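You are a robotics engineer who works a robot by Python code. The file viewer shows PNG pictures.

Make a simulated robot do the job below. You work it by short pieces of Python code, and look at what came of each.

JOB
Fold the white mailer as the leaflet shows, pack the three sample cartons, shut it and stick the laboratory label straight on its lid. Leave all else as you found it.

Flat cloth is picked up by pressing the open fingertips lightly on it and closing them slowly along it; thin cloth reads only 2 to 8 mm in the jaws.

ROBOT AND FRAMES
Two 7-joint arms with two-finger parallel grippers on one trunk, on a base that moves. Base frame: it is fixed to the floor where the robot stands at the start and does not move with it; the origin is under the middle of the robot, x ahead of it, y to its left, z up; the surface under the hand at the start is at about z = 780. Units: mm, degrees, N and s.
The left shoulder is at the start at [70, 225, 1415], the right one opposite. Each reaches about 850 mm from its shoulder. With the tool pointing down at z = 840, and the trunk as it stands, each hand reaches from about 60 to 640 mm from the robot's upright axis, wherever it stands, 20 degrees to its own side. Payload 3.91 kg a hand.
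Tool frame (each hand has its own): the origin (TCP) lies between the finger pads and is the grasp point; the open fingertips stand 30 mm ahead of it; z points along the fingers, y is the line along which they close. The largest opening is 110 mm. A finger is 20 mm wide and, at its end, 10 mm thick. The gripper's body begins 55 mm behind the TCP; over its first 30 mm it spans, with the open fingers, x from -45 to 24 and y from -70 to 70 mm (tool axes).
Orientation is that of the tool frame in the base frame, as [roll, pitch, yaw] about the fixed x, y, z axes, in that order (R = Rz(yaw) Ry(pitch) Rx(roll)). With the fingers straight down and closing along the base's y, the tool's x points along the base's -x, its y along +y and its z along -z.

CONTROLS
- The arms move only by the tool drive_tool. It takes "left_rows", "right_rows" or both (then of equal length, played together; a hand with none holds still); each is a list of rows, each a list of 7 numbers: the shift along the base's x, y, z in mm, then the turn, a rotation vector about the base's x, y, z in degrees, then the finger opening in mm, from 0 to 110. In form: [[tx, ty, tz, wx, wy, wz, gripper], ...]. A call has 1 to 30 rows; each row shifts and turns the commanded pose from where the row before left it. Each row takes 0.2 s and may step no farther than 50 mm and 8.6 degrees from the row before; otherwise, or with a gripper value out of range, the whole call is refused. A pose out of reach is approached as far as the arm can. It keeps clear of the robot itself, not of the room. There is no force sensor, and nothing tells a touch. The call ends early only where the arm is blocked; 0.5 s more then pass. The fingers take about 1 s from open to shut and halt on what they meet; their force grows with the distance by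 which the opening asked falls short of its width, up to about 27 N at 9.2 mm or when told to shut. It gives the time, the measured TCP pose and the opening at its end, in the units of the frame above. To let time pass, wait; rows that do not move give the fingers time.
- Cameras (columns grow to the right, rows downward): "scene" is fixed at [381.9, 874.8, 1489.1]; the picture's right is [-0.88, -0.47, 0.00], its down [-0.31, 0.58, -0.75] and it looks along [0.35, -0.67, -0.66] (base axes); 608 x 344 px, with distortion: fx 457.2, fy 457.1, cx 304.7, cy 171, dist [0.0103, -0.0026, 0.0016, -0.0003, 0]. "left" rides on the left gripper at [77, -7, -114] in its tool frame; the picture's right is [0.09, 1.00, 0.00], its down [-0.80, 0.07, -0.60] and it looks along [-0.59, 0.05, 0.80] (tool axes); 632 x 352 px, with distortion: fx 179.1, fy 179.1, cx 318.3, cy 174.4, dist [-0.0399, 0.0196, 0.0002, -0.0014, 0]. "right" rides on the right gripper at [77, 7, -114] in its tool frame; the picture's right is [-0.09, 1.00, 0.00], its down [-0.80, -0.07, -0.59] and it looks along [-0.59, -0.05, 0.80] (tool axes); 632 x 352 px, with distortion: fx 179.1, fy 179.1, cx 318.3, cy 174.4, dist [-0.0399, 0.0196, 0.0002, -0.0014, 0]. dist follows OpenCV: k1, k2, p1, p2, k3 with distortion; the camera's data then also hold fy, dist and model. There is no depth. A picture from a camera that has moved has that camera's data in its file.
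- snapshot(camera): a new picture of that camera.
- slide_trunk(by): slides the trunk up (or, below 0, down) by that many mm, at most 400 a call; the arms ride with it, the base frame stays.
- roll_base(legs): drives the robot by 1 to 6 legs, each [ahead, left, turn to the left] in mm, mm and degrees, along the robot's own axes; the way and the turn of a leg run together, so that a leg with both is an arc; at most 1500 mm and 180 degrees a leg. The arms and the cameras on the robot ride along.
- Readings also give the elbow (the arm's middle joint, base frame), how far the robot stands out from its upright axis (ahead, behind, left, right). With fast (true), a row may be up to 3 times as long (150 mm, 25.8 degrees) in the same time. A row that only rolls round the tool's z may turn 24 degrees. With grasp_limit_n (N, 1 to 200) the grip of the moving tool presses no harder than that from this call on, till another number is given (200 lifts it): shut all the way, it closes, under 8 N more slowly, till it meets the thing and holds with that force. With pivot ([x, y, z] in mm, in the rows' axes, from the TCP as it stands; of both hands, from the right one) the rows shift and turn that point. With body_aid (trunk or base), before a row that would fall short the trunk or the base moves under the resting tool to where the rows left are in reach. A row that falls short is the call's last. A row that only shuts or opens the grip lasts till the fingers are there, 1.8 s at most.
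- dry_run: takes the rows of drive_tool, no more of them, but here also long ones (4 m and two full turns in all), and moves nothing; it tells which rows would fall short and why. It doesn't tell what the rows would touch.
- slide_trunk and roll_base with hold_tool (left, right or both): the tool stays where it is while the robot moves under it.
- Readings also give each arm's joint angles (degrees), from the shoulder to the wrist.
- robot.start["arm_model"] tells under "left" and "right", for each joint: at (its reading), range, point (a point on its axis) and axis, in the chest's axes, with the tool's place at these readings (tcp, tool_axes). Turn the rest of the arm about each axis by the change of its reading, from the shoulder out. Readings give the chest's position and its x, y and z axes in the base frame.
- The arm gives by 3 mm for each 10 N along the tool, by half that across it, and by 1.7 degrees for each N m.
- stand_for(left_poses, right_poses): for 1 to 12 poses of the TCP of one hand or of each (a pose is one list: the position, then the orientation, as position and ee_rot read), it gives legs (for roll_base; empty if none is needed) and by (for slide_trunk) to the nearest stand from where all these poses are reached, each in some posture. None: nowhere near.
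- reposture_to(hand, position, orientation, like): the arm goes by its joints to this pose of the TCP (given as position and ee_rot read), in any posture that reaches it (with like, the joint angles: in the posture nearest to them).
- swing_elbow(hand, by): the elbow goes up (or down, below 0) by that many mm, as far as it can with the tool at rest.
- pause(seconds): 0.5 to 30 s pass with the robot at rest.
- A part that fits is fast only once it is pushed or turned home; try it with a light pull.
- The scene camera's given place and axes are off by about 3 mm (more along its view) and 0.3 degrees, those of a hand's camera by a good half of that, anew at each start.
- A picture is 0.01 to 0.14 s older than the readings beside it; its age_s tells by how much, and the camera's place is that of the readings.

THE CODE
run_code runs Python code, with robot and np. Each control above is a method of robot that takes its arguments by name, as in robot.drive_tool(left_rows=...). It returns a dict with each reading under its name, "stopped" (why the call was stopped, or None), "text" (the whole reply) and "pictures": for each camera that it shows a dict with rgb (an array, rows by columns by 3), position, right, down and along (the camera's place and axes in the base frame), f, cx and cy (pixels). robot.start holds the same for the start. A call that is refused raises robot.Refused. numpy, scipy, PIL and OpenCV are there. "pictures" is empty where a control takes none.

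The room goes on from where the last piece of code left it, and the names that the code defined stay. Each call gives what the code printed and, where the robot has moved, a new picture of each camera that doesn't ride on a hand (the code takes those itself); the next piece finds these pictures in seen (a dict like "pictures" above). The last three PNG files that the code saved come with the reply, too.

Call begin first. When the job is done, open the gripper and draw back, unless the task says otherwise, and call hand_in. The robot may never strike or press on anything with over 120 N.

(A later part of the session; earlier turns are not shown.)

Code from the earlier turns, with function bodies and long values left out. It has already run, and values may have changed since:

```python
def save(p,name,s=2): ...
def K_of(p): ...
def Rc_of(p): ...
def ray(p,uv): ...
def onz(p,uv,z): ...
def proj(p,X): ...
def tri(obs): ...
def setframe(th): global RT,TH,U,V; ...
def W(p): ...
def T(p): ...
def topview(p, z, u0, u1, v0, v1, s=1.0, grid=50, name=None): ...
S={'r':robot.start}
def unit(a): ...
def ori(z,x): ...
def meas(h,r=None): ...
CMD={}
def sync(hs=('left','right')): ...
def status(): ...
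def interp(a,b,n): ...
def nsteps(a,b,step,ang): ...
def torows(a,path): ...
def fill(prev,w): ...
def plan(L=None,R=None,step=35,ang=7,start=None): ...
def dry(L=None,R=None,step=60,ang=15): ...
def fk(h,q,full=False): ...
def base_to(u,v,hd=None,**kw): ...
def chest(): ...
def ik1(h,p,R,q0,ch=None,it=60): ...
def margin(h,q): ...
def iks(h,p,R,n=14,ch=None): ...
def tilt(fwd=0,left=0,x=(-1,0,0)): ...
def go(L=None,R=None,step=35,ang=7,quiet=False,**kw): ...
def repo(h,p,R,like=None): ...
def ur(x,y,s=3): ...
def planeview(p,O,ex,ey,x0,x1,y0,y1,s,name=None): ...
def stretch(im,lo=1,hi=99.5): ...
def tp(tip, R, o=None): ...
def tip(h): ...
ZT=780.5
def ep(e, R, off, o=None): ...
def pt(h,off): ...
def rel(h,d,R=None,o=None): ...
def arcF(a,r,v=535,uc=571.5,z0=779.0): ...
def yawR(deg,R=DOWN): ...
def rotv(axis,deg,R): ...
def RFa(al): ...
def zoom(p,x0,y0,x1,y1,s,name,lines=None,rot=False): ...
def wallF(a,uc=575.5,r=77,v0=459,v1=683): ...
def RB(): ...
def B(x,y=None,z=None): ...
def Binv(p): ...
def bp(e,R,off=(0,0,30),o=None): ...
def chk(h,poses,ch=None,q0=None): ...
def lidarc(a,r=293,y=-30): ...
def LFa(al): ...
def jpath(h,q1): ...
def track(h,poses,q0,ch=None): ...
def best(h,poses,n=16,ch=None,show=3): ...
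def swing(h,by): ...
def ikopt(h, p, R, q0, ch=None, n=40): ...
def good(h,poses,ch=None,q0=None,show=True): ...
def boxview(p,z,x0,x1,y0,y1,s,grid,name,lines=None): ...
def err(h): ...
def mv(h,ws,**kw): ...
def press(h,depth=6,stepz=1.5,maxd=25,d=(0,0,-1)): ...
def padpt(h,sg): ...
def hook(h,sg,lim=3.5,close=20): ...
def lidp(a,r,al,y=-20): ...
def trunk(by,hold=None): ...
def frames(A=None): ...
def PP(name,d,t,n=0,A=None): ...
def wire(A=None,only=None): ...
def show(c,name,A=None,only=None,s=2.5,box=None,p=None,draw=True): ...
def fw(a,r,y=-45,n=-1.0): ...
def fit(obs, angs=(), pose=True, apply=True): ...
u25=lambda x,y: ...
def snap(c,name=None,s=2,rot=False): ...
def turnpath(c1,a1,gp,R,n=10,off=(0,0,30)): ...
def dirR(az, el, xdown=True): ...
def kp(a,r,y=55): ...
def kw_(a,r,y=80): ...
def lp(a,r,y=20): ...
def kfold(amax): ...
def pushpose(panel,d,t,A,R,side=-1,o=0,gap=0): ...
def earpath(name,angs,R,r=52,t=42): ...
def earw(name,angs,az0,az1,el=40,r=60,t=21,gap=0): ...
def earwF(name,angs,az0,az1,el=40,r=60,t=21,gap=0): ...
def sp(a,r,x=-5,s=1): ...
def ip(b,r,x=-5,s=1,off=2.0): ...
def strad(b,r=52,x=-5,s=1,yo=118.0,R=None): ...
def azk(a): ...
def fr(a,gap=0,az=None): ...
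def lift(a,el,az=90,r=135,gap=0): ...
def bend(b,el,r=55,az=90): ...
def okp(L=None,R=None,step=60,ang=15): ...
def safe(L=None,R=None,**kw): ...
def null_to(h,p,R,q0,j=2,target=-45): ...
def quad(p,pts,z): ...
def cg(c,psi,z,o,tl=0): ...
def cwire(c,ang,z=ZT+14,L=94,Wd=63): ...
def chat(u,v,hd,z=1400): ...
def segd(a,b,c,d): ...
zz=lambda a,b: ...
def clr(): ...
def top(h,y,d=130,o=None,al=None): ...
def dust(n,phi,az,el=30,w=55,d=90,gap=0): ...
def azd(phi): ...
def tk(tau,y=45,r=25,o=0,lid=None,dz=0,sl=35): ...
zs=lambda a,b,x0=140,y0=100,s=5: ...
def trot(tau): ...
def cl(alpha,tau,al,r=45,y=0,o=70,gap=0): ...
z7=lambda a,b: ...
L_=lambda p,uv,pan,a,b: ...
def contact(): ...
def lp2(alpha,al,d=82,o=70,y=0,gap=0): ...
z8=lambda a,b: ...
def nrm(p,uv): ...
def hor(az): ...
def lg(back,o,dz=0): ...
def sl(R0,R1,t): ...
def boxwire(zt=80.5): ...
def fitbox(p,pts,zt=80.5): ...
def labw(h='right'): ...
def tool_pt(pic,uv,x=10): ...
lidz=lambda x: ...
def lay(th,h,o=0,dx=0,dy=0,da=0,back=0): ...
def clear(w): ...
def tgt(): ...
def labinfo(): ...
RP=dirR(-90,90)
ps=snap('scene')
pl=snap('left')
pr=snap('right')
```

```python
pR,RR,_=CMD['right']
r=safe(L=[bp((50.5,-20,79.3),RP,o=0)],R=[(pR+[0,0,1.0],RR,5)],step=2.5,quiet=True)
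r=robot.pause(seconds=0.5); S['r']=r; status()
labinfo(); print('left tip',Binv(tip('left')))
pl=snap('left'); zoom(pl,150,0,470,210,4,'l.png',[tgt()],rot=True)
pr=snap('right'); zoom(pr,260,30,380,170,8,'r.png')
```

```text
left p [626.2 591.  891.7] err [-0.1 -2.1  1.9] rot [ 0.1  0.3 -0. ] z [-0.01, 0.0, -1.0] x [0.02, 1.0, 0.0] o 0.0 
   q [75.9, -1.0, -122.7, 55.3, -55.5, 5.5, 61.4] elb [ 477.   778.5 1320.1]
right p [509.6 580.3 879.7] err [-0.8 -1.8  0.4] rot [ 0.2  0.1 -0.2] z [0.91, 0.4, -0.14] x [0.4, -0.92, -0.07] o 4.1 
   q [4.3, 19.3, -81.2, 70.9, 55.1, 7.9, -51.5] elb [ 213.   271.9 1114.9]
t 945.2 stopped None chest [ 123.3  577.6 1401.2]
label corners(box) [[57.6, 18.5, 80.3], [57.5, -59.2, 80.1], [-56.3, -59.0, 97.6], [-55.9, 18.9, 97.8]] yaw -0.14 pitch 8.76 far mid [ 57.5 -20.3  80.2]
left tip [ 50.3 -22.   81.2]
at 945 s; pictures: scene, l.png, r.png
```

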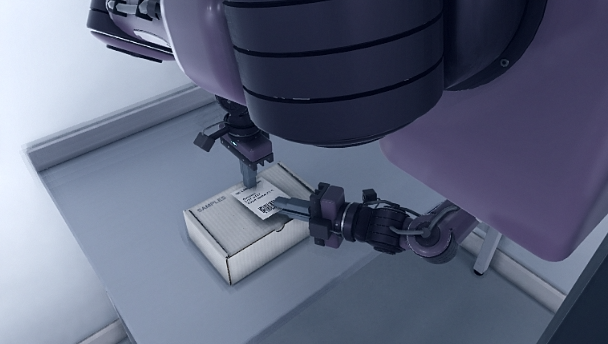

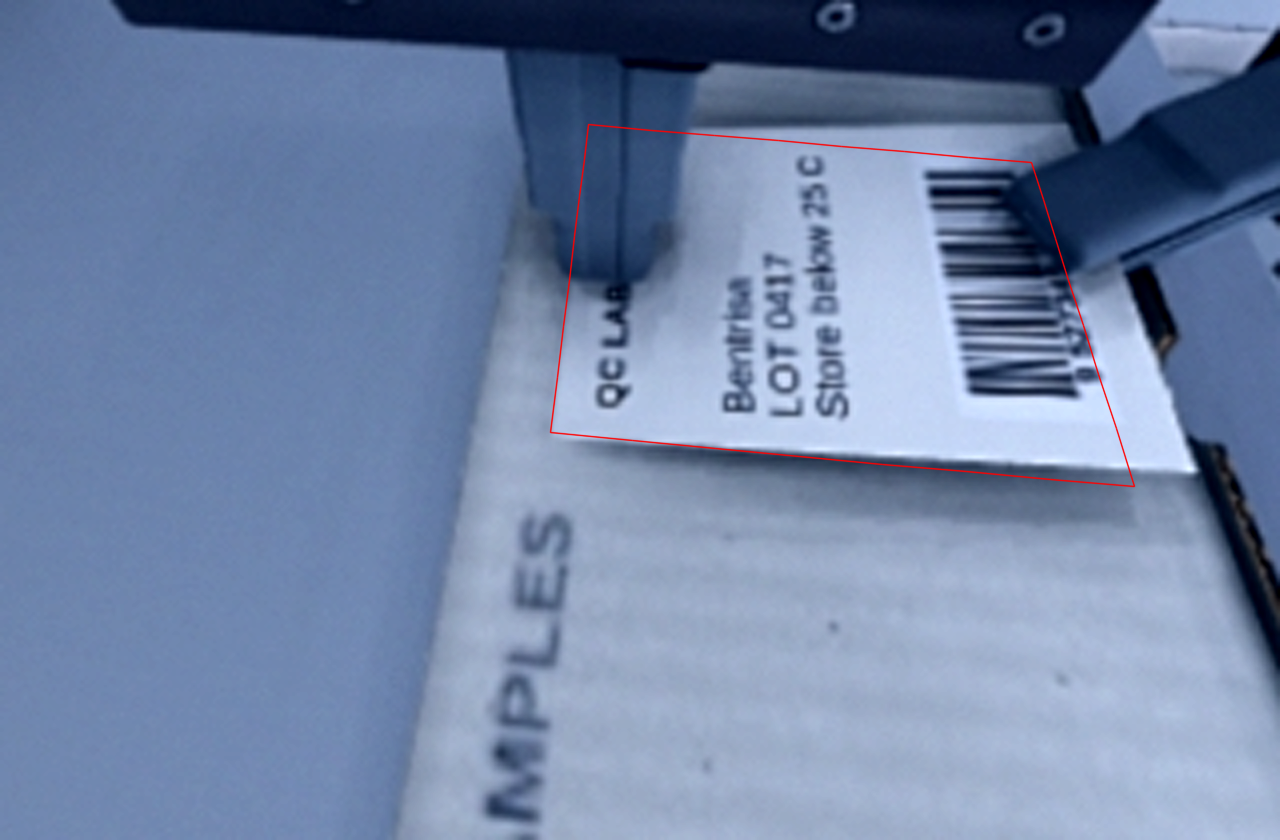

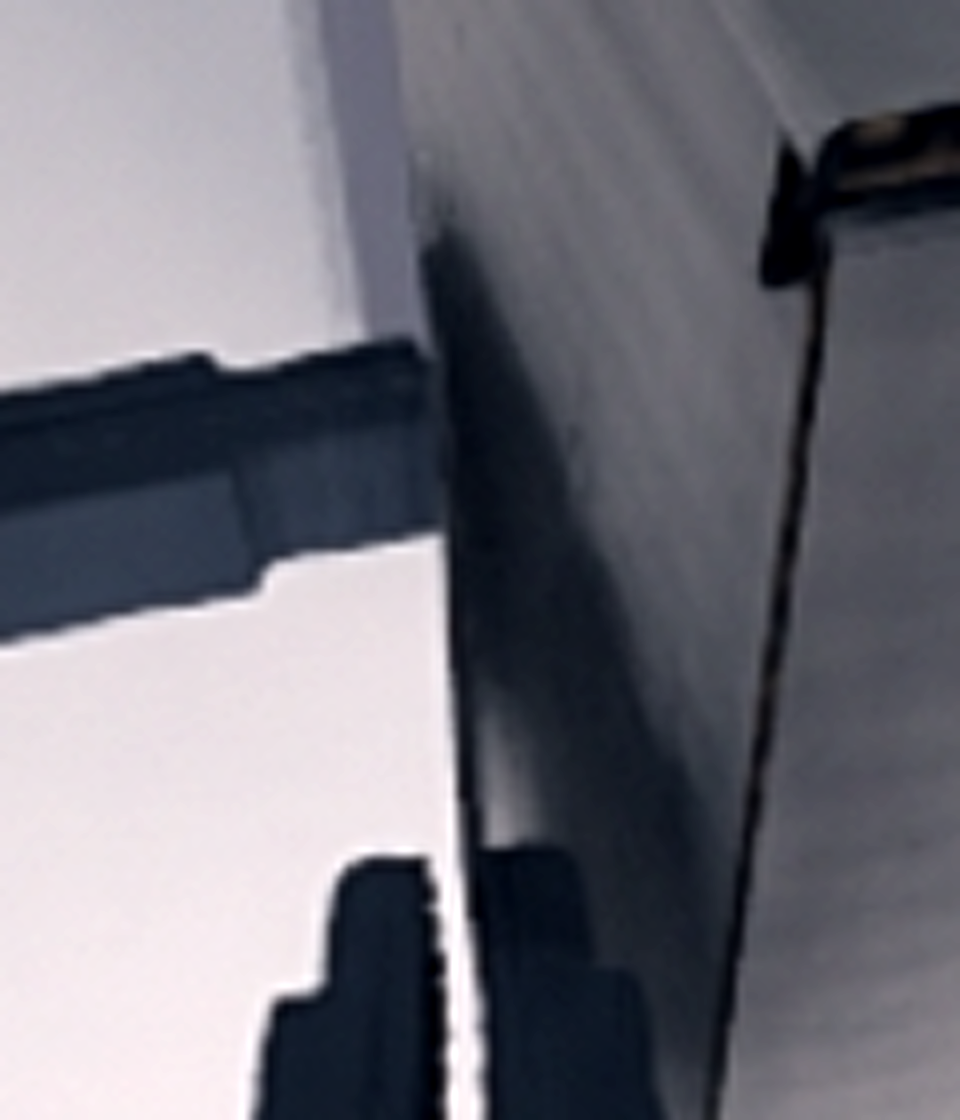

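```python
pR,RR,_=CMD['right']
dB=RB()@np.array([-np.cos(np.radians(8)),0,np.sin(np.radians(8))])
r=safe(R=[(pR+10*dB,RR,5)],step=2.5)
print('left tip',Binv(tip('left')),'right tip',Binv(tip('right')))
pl=snap('left'); zoom(pl,150,0,470,210,4,'l.png',[tgt()],rot=True)
pr=snap('right'); zoom(pr,260,30,380,170,8,'r.png')
```

```text
left p [626.4 590.9 891.6] err [ 0.1 -2.1  1.8] rot [ 0.1  0.3 -0. ] z [-0.01, 0.0, -1.0] x [0.02, 1.0, 0.0] o 0.0 
   q [75.9, -1.0, -122.7, 55.4, -55.4, 5.5, 61.4] elb [ 477.   778.5 1320.1]
right p [501.9 581.2 880.2] err [ 1.4 -1.1 -0.5] rot [ 0.2  0.1 -0.2] z [0.91, 0.4, -0.14] x [0.4, -0.92, -0.07] o 4.1 
   q [3.2, 19.7, -81.7, 72.0, 56.0, 8.1, -52.3] elb [ 208.3  270.4 1114.8]
t 946.3 stopped None chest [ 123.4  577.5 1401.2]
left tip [ 50.5 -22.   81.1] right tip [-46.8 -21.5  95.6]
at 946 s; pictures: scene, l.png, r.png
```

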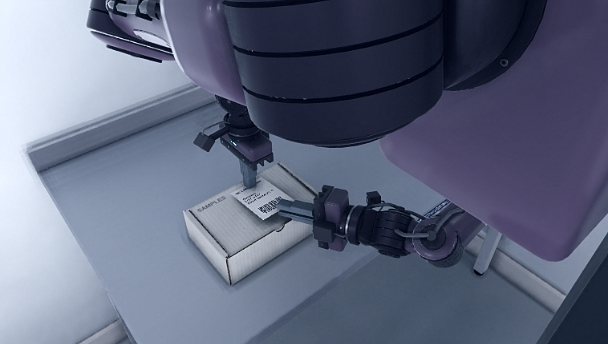

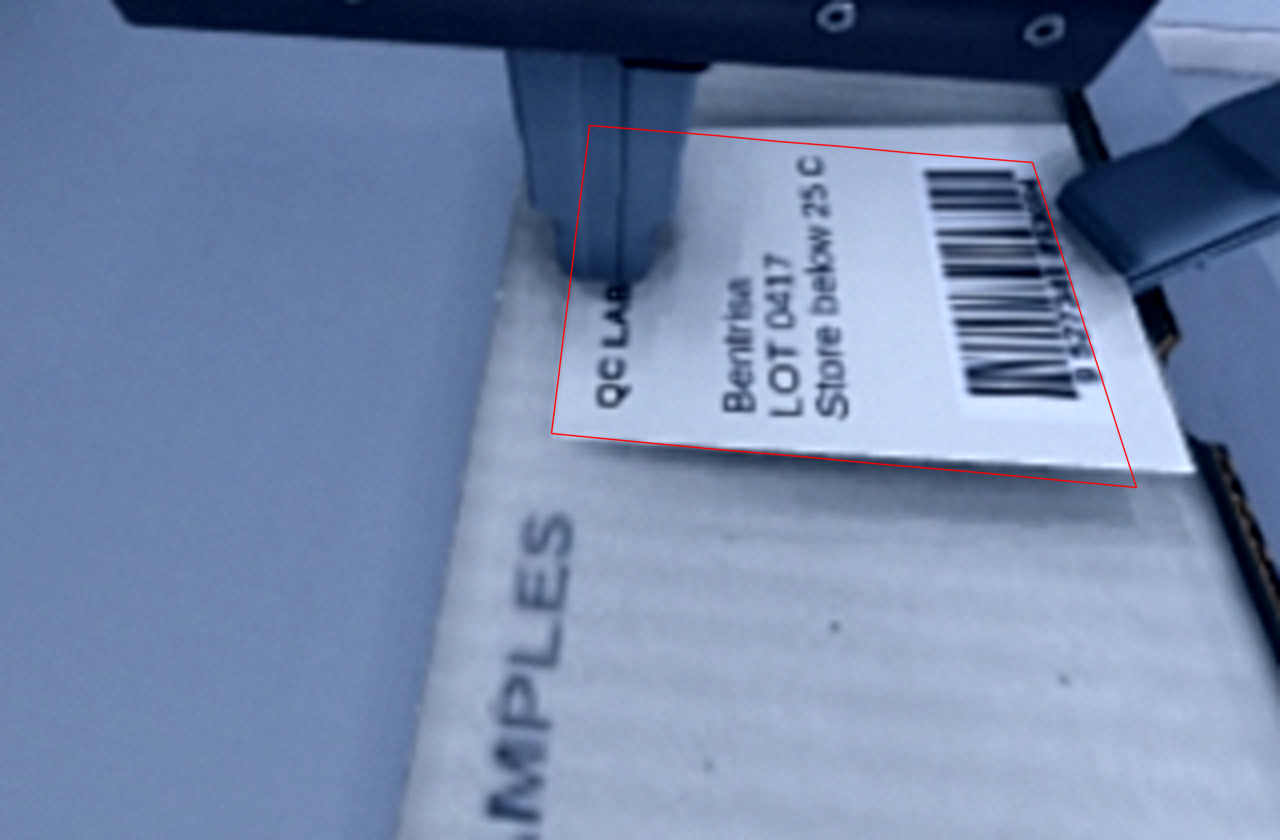

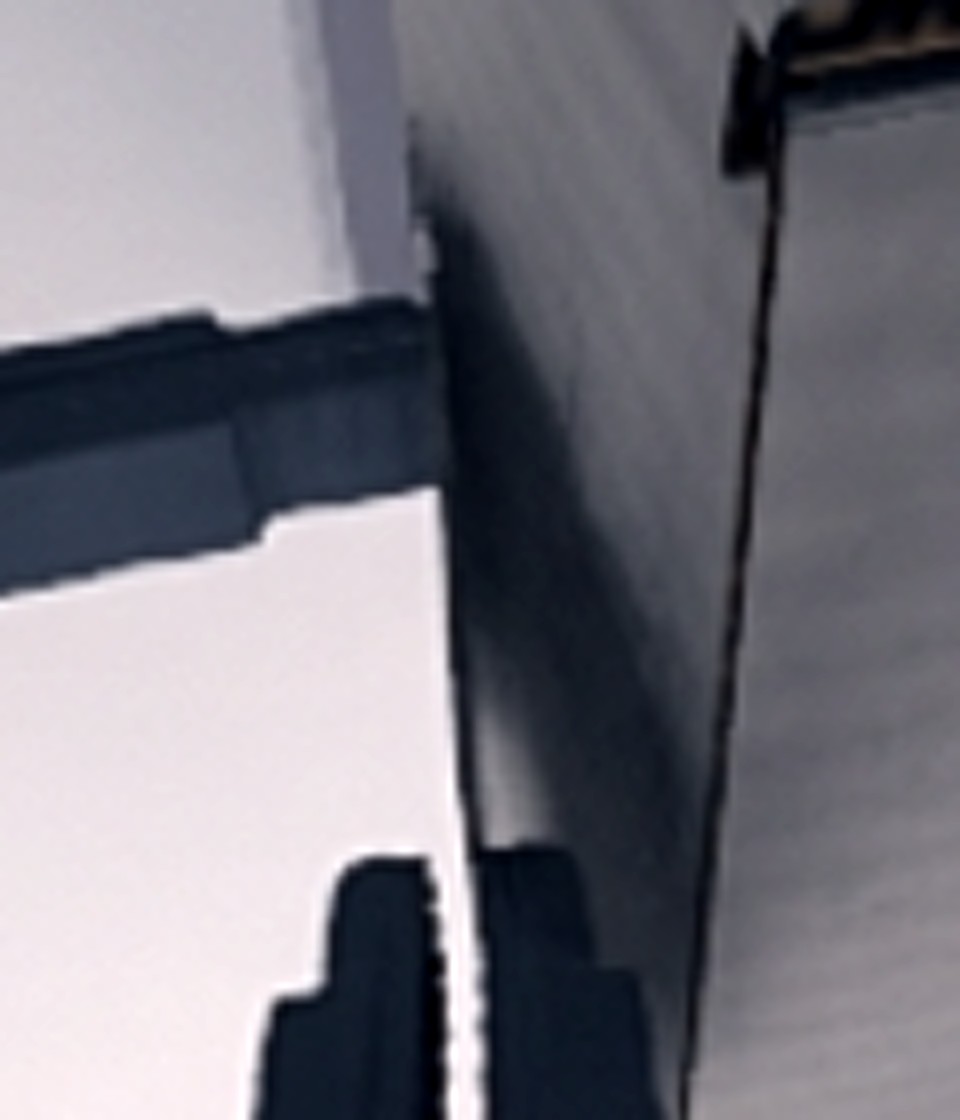

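```python
pR,RR,_=CMD['right']
r=safe(R=[(pR+18*dB-[0,0,1],RR,5)],step=2,quiet=True)
r=safe(R=[(pR+45*dB+[0,0,3],RR,5)],step=8)
print('left tip',Binv(tip('left')),'right tip',Binv(tip('right')))
pl=snap('left'); zoom(pl,150,0,470,210,4,'l.png',[tgt()],rot=True)
pr=snap('right'); zoom(pr,260,10,380,150,8,'r.png')
ps=snap('scene'); zoom(ps,190,130,360,280,7.5,'a.png',[tgt()])
```

```text
left p [626.7 592.5 889.7] err [ 0.4 -0.5 -0.1] rot [ 0.1  0.2 -0. ] z [-0.0, 0.0, -1.0] x [0.02, 1.0, 0.0] o 0.0 
   q [75.7, -1.1, -122.8, 55.2, -55.3, 5.4, 61.4] elb [ 481.8  777.9 1317.5]
right p [456.1 579.3 890.2] err [ 0.1 -3.7  0.3] rot [ 0.2  0.1 -0.2] z [0.91, 0.4, -0.14] x [0.4, -0.92, -0.07] o 4.0 
   q [-1.0, 21.8, -83.7, 77.0, 59.9, 9.1, -55.7] elb [ 186.   260.8 1115.6]
t 949.8 stopped None chest [ 124.7  576.3 1400. ]
left tip [ 50.8 -20.4  79.2] right tip [-92.5 -24.1 105.6]
at 950 s; pictures: scene, l.png, r.png, a.png
```

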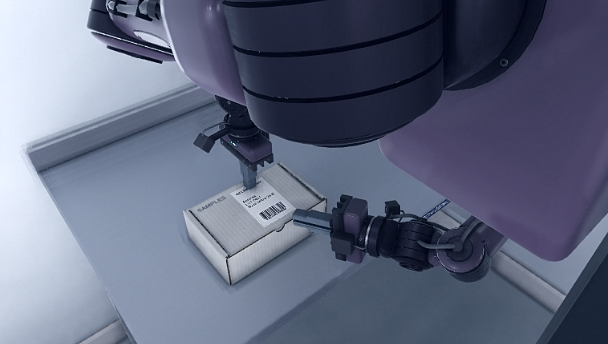

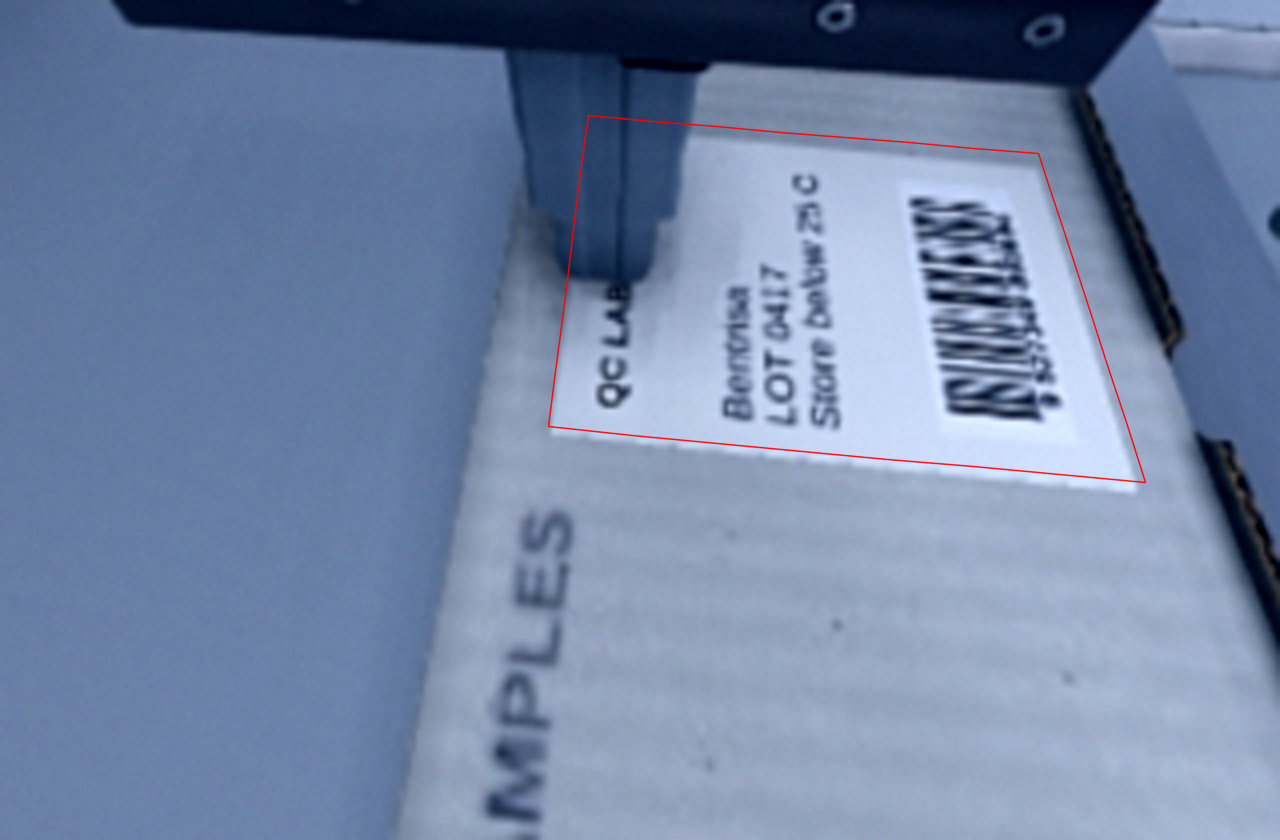

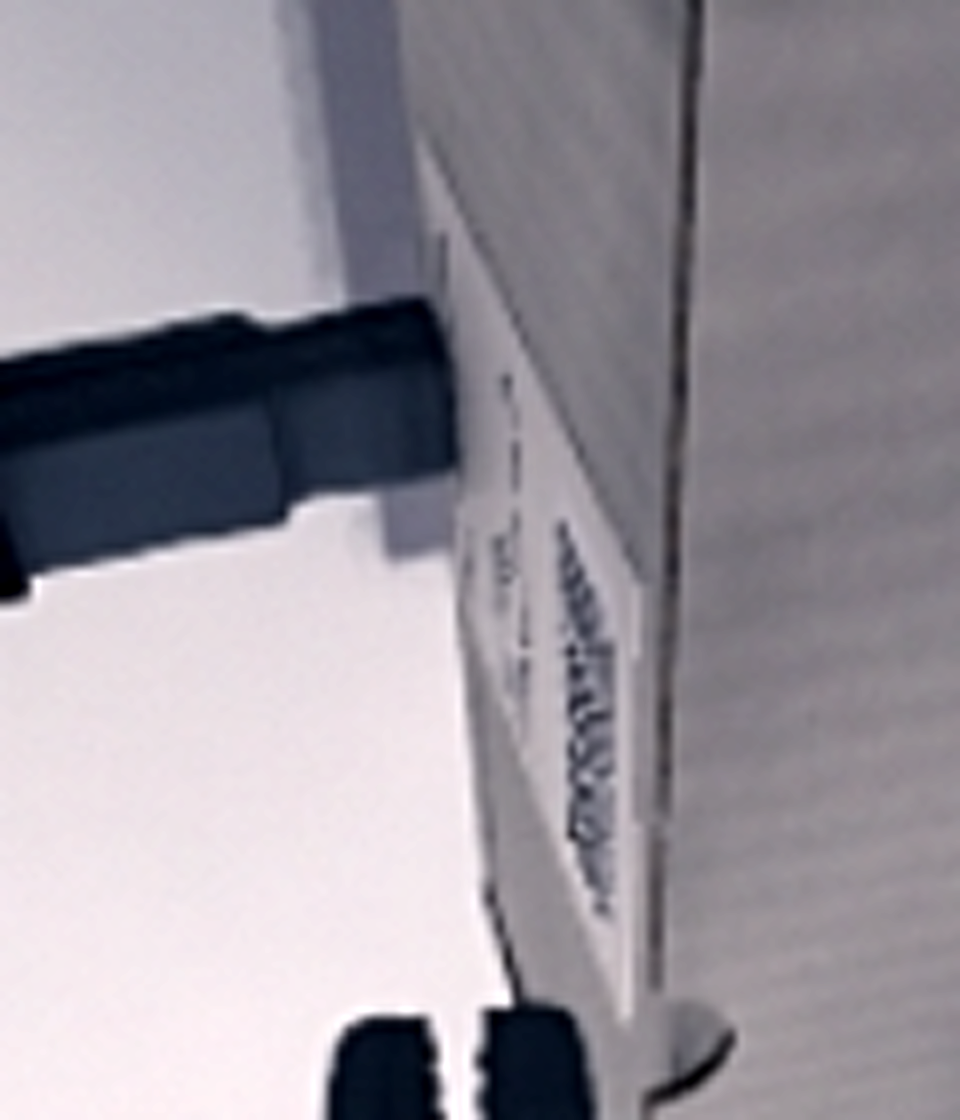

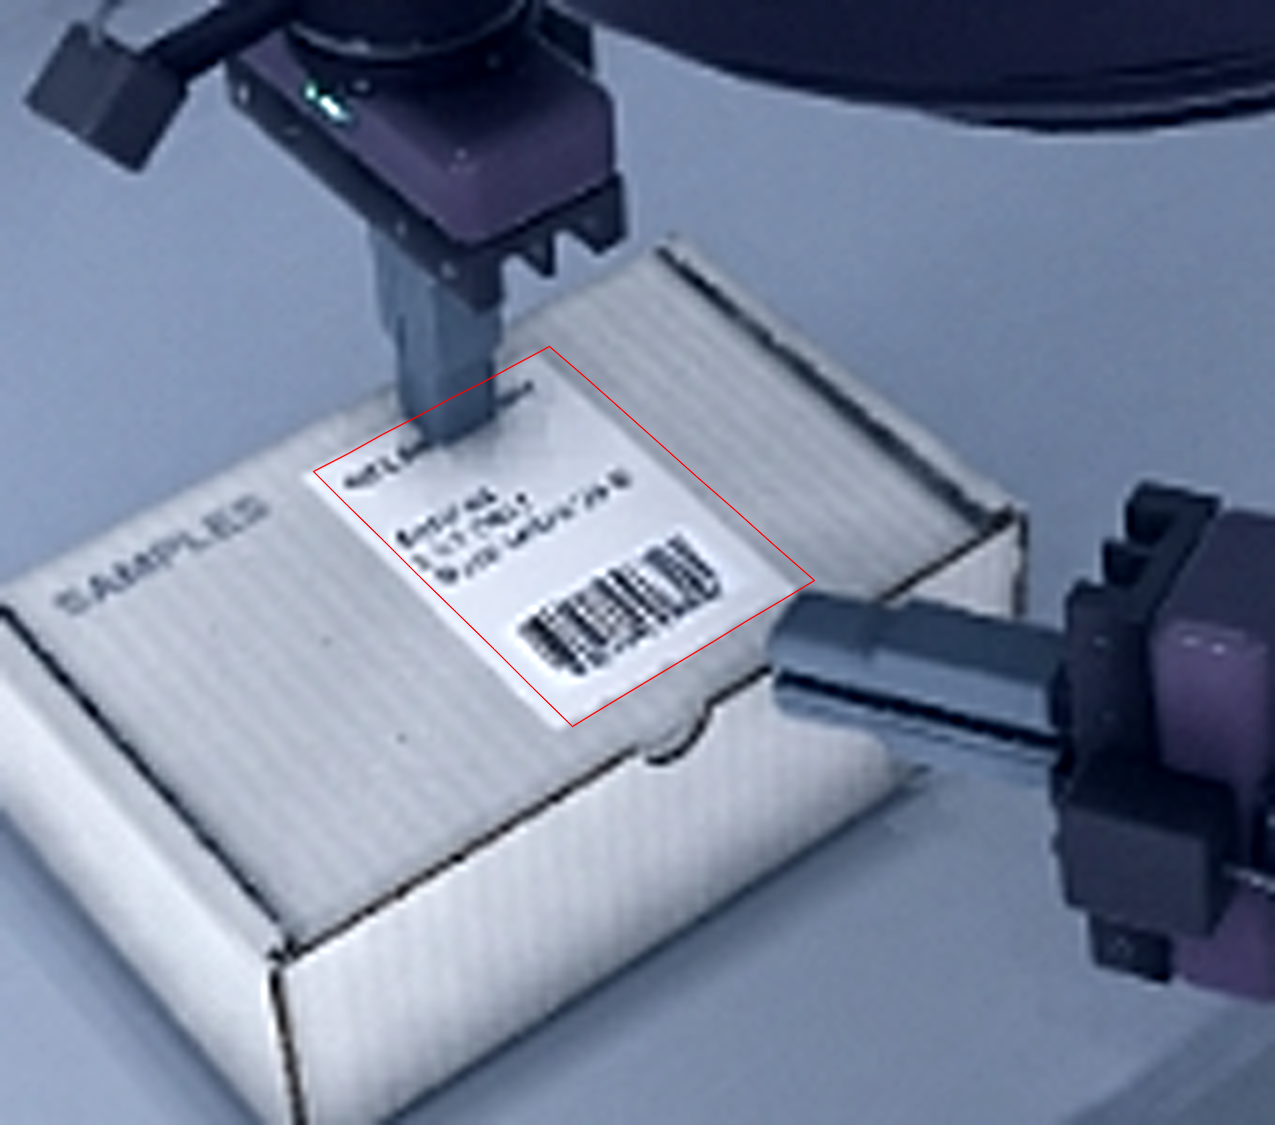

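```python
pR,RR,_=CMD['right']
r=safe(R=[(pR+[-35,-70,20],RR,30)],step=20,quiet=True)
def press(x,y,d=3.0,t=1.0,pre=True):
    z=lidz(x)
    if pre:
        safe(L=[bp((x,y,z+8),RP,o=0)],step=15,quiet=True)
    safe(L=[bp((x,y,z+1),RP,o=0),bp((x,y,z-d),RP,o=0)],step=2.5,quiet=True)
    S['r']=robot.pause(seconds=t); q=Binv(tip('left')); print('press',(x,y),'cmd z',round(z-d,1),'tip',q,'F~',round((q[2]-(z-d))/0.3,1))
    safe(L=[bp((x,y,z+8),RP,o=0)],step=5,quiet=True)
safe(L=[bp((50.5,-20,87),RP,o=0)],step=4,quiet=True)
press(42,-20,3.5)
press(0,-20,4.5,1.5)
status()
pl=snap('left'); zoom(pl,150,0,470,210,4,'l.png',[tgt()],rot=True)
ps=snap('scene'); zoom(ps,170,145,340,295,7.5,'a.png')
```

```text
press (42, -20) cmd z 75.3 tip [ 41.7 -21.9  79. ] F~ 12.2
press (0, -20) cmd z 73.5 tip [ -0.1 -23.1  76.9] F~ 11.5
left p [576.4 593.1 897.2] err [ 0.6 -0.8  0.7] rot [ 0.1  0.2 -0. ] z [-0.0, 0.0, -1.0] x [0.02, 1.0, 0.0] o 0.0 
   q [77.5, 4.7, -121.4, 71.3, -55.6, -2.1, 68.7] elb [ 482.2  806.4 1325.9]
right p [421.4 510.1 909.5] err [ 0.4 -2.9 -0.4] rot [ 0.2  0.1 -0.2] z [0.91, 0.4, -0.14] x [0.4, -0.92, -0.07] o 30.0 
   q [-4.0, 35.2, -86.1, 88.4, 64.1, 10.8, -54.2] elb [ 172.1  196.5 1145.7]
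t 960.5 stopped None chest [ 123.8  576.5 1401.1]
at 961 s; pictures: scene, l.png, a.png
```

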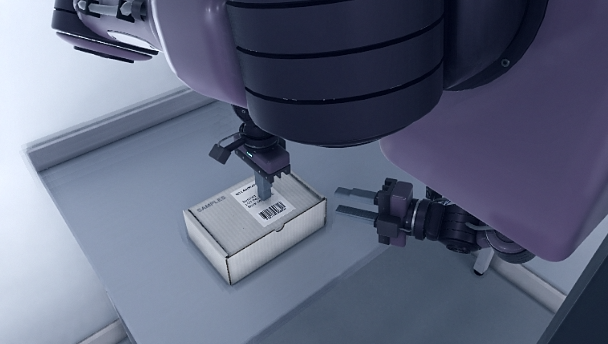

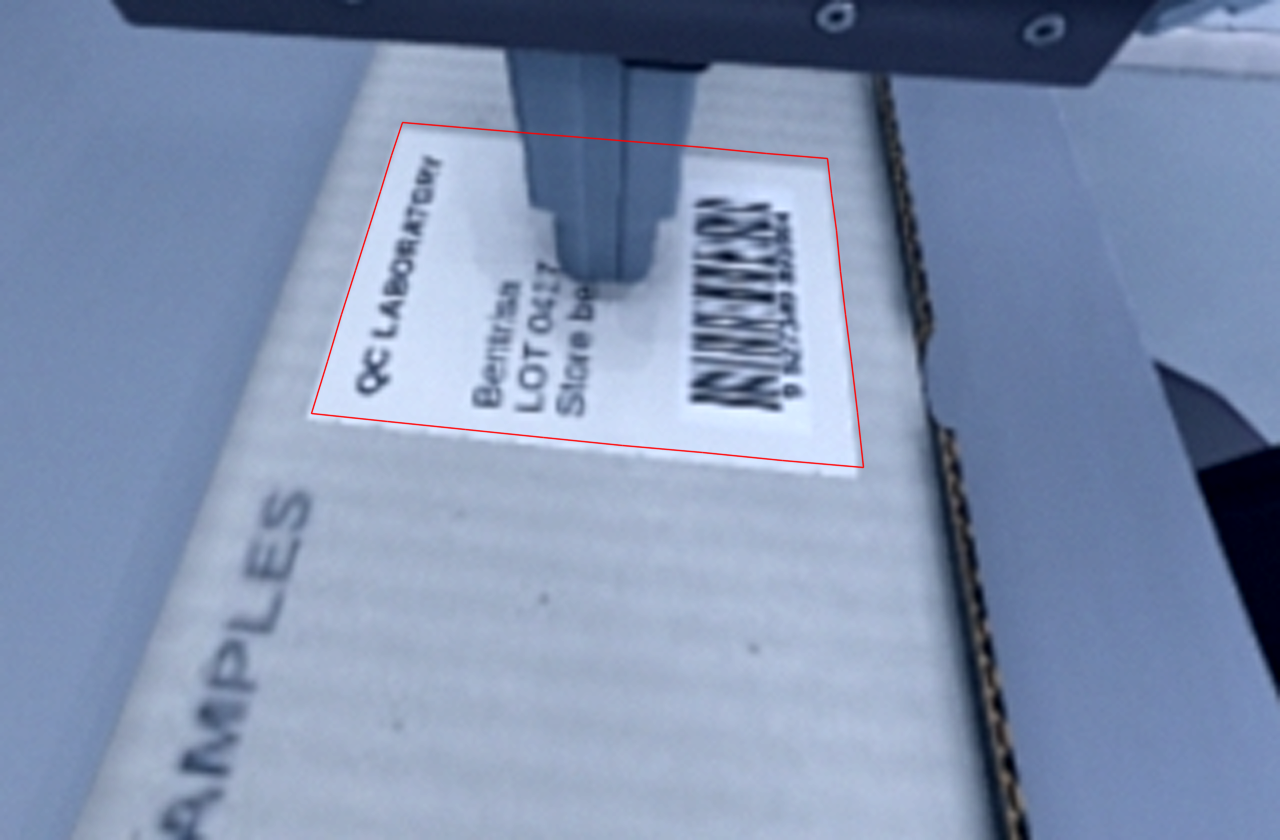

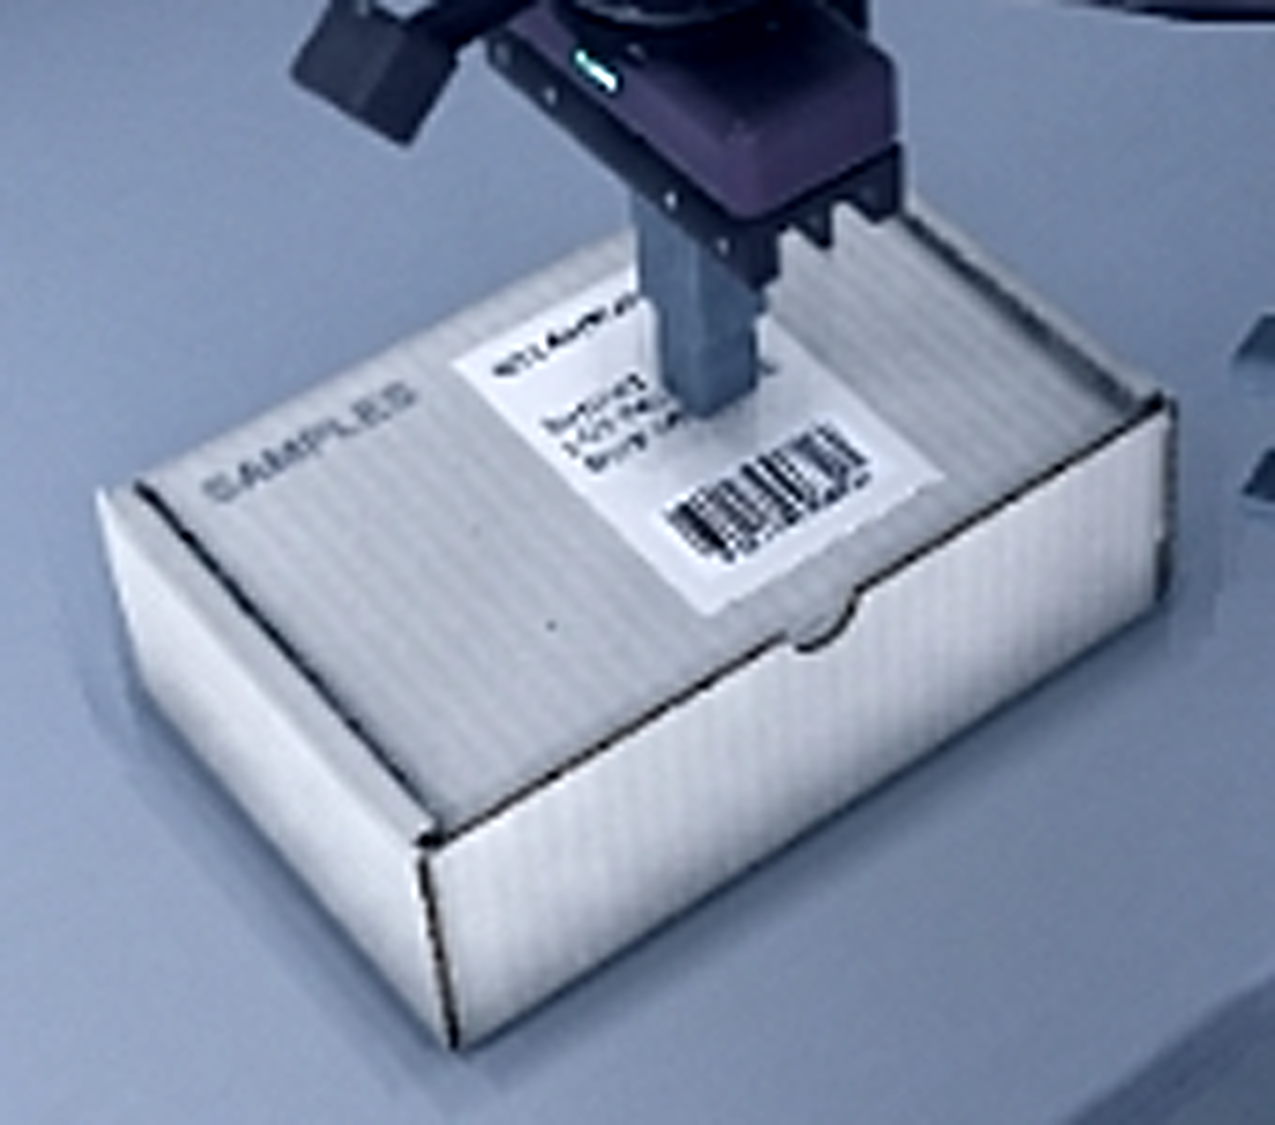

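```python
for x,y,d in [(44,7,3),(44,-44,3),(0,-44,4),(0,7,4),(-42,7,4.5),(-42,-44,4.5),(-42,-19,4.5)]:
    press(x,y,d,0.8)
r=safe(L=[bp((-20,-30,130),RP,o=0),bp((0,-55,170),RP,o=110)],step=15)
pl=snap('left'); zoom(pl,190,0,450,190,5,'l.png',rot=True)
pr=snap('right'); zoom(pr,220,40,460,220,5,'r.png')
ps=snap('scene'); zoom(ps,170,145,340,295,7.5,'a.png')
```

```text
press (44, 7) cmd z 75.9 tip [43.7  5.6 79.9] F~ 13.4
press (44, -44) cmd z 75.9 tip [ 42.4 -46.8  78.4] F~ 8.4
press (0, -44) cmd z 74.0 tip [  0.3 -46.5  77.2] F~ 10.8
press (0, 7) cmd z 74.0 tip [-0.9  5.6 77.6] F~ 12.1
press (-42, 7) cmd z 72.6 tip [-42.1   5.3  76.4] F~ 12.7
press (-42, -44) cmd z 72.6 tip [-44.1 -46.4  76.9] F~ 14.4
press (-42, -19) cmd z 72.6 tip [-43.2 -21.5  77.3] F~ 15.7
left p [573.7 555.6 982.8] err [-1.5 -3.3  2.3] rot [ 0.   0.2 -0.2] z [-0.0, 0.0, -1.0] x [0.02, 1.0, 0.0] o 109.4 
   q [85.7, 3.9, -114.3, 79.0, -65.0, 0.4, 75.3] elb [ 489.1  803.4 1370.6]
right p [422.9 510.  910.2] err [ 2.  -3.   0.3] rot [ 0.2  0.1 -0.2] z [0.91, 0.4, -0.14] x [0.4, -0.92, -0.07] o 30.0 
   q [-4.0, 35.3, -86.2, 88.7, 64.1, 10.7, -54.4] elb [ 173.7  194.9 1143.4]
t 992.5 stopped None chest [ 124.4  575.8 1400.1]
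at 992 s; pictures: scene, l.png, r.png, a.png
```

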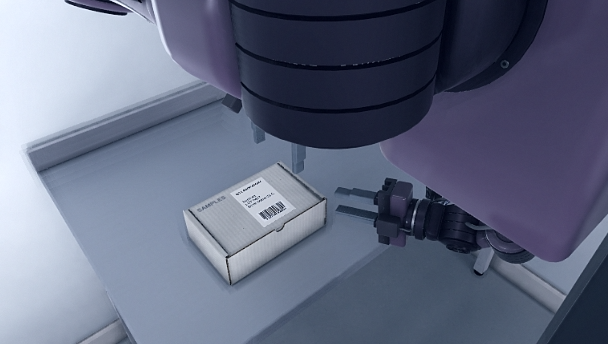

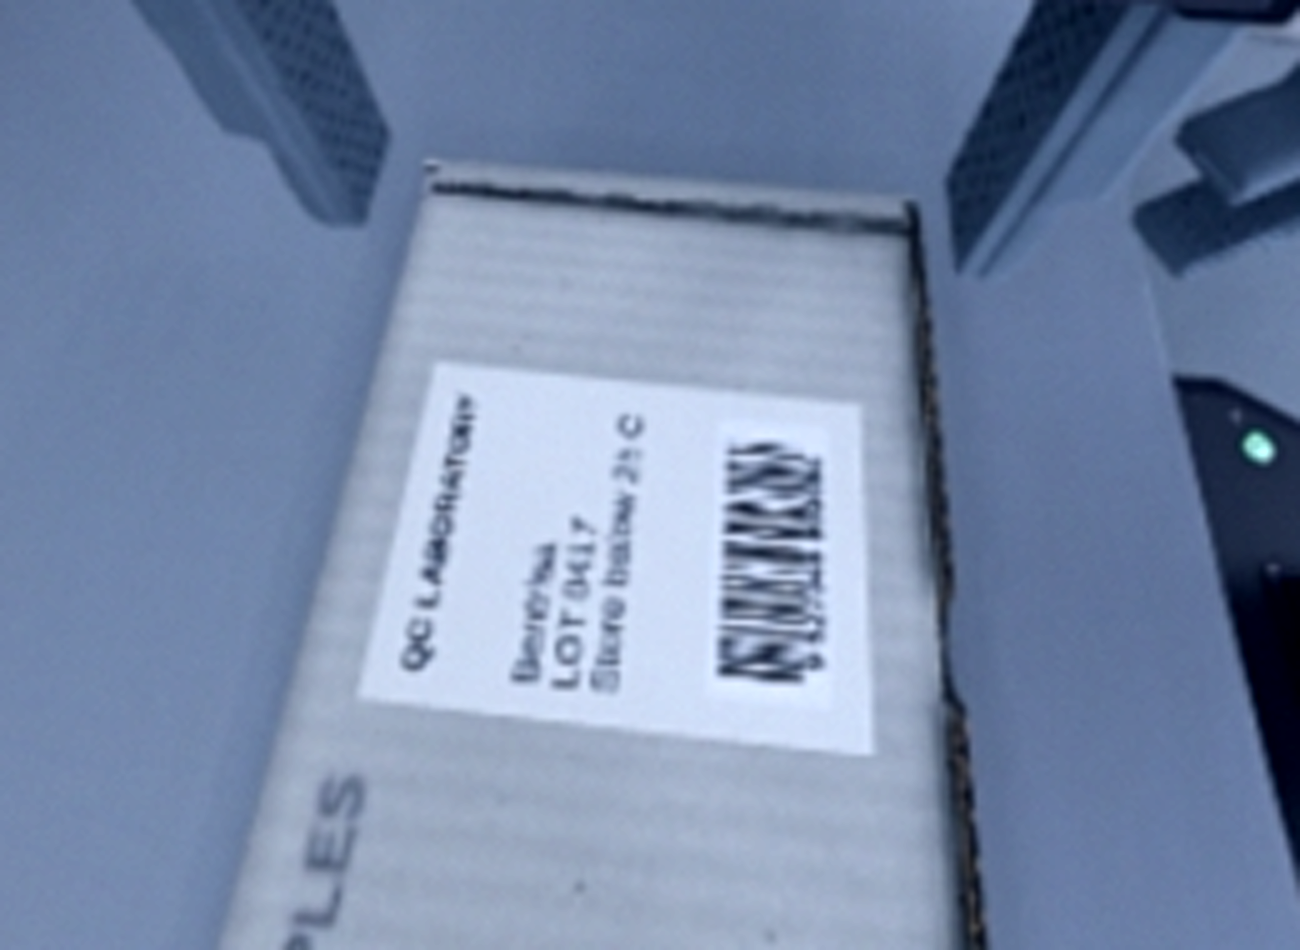

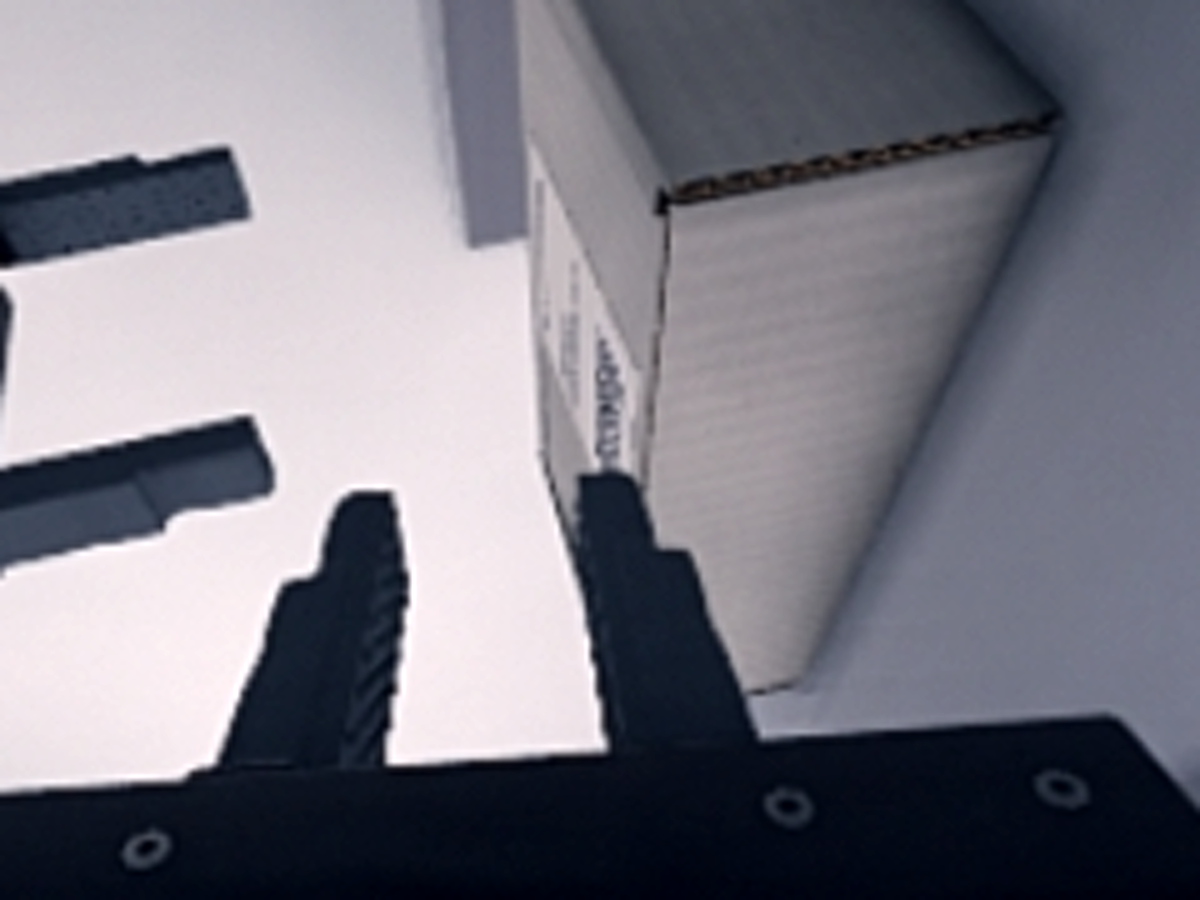

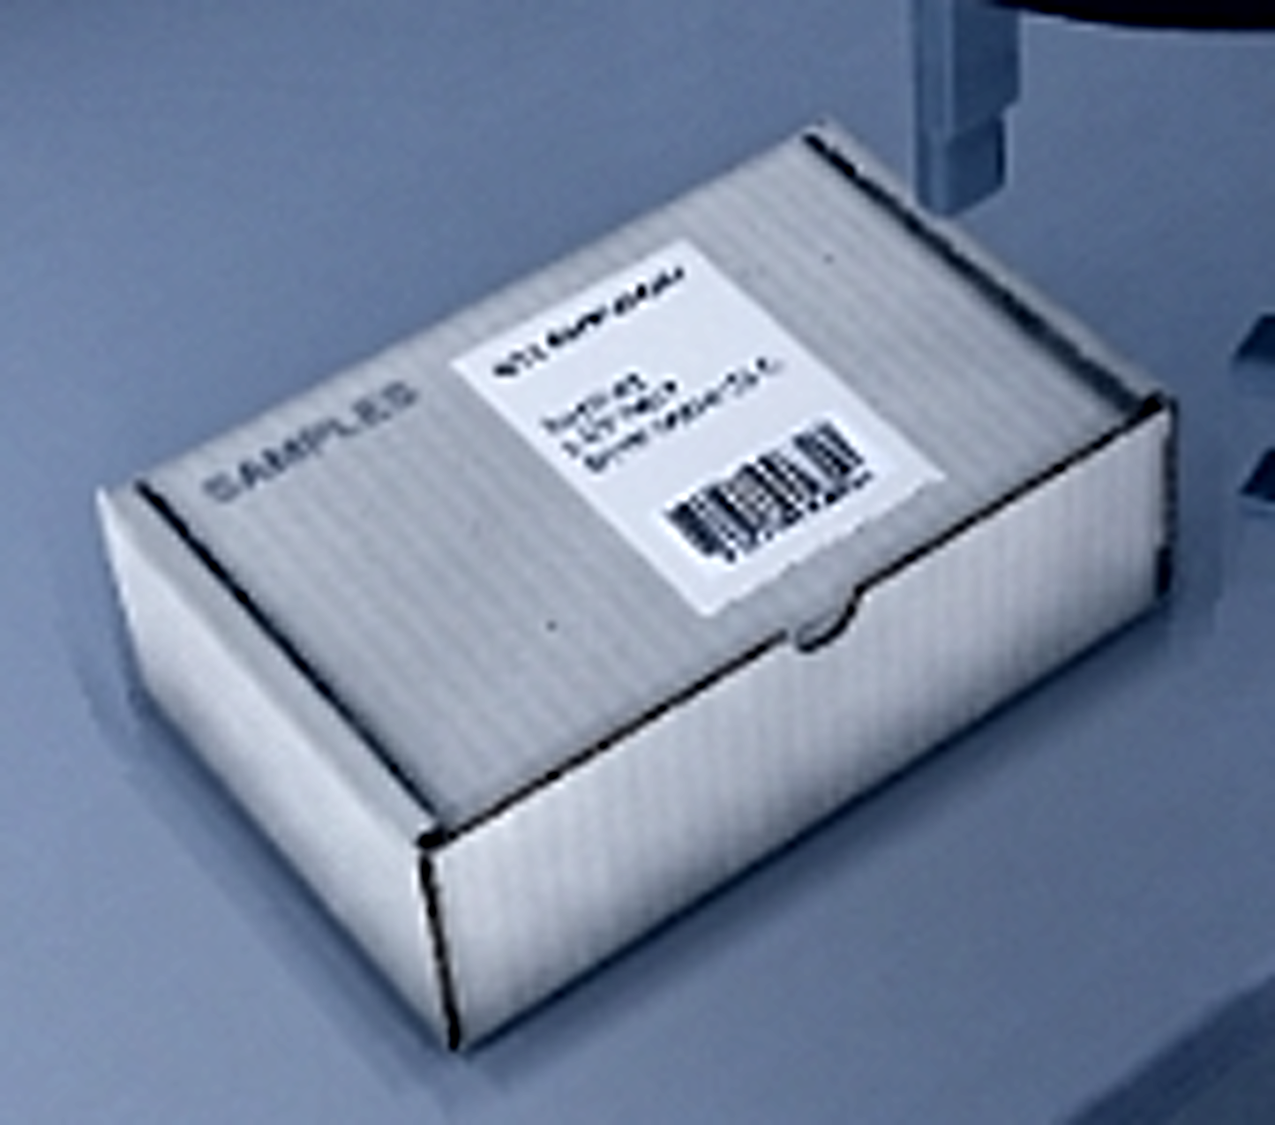

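```python
def zr(a,b,x0,y0,x1,y1,s):  # pixel in a rotated zoom -> raw
    return zs((x1-x0)*s-1-a,(y1-y0)*s-1-b,x0,y0,s)
P=lambda q,z: Binv(T(onz(pl,zr(*q,190,0,450,190,5),ZT+z)[0]))
Lc=np.array([P((359,699),79.3),P((436,362),79.3),P((862,406),77.5),P((874,754),77.5)])
print(Lc, 'centre',Lc.mean(0))
ang=lambda a,b: round(float(np.degrees(np.arctan2(*(b-a)[[1,0]]))),2)
print('label edges',ang(Lc[3],Lc[0]),ang(Lc[2],Lc[1]),ang(Lc[1],Lc[0])-90,ang(Lc[2],Lc[3])-90)
b1,b2=P((430,188),80),P((222,940),80); f1,f2=P((912,210),80),P((982,940),80); s1,s2=P((435,188),80),P((905,229),80)
print('box edges',ang(b1,b2)-90,ang(f1,f2)-90,ang(s2,s1), b1,b2,f1,f2)
ps0=snap('scene')
RQ=dirR(-179,90)
r=safe(L=[bp((0,0,140),dirR(-135,90),o=40),bp((15,25,92),RQ,o=40)],step=20)
pl=snap('left'); zoom(pl,190,0,450,190,5,'l.png',rot=True)
```

```text
[[ 56.4  20.3  79.3]
 [ 56.5 -55.2  79.3]
 [-57.1 -54.5  77.5]
 [-56.4  19.9  77.5]] centre [ -0.2 -17.4  78.4]
label edges 0.24 -0.38 0.09000000000000341 -0.519999999999996
box edges -0.519999999999996 0.39000000000000057 -0.37 [  70.3 -107.    80. ] [71.8 60.3 80. ] [ -74.1 -112.7   80. ] [-75.2  47.1  80. ]
left p [590.3 637.1 904.5] err [-1.3 -1.6  2. ] rot [ 0.2  0.2 -0.1] z [-0.0, 0.0, -1.0] x [1.0, -0.0, -0.0] o 40.3 
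   q [83.4, 8.7, -128.8, 75.9, -49.9, 2.7, -19.5] elb [ 487.   831.6 1353.8]
right p [423.  510.5 910.2] err [ 2.  -2.6  0.3] rot [ 0.2  0.1 -0.2] z [0.91, 0.4, -0.14] x [0.4, -0.92, -0.07] o 30.0 
   q [-3.8, 35.2, -86.3, 88.5, 64.2, 10.7, -54.2] elb [ 170.1  198.7 1143.3]
t 995.8 stopped None chest [ 124.2  577.2 1399.9]
at 996 s; pictures: scene, l.png
```

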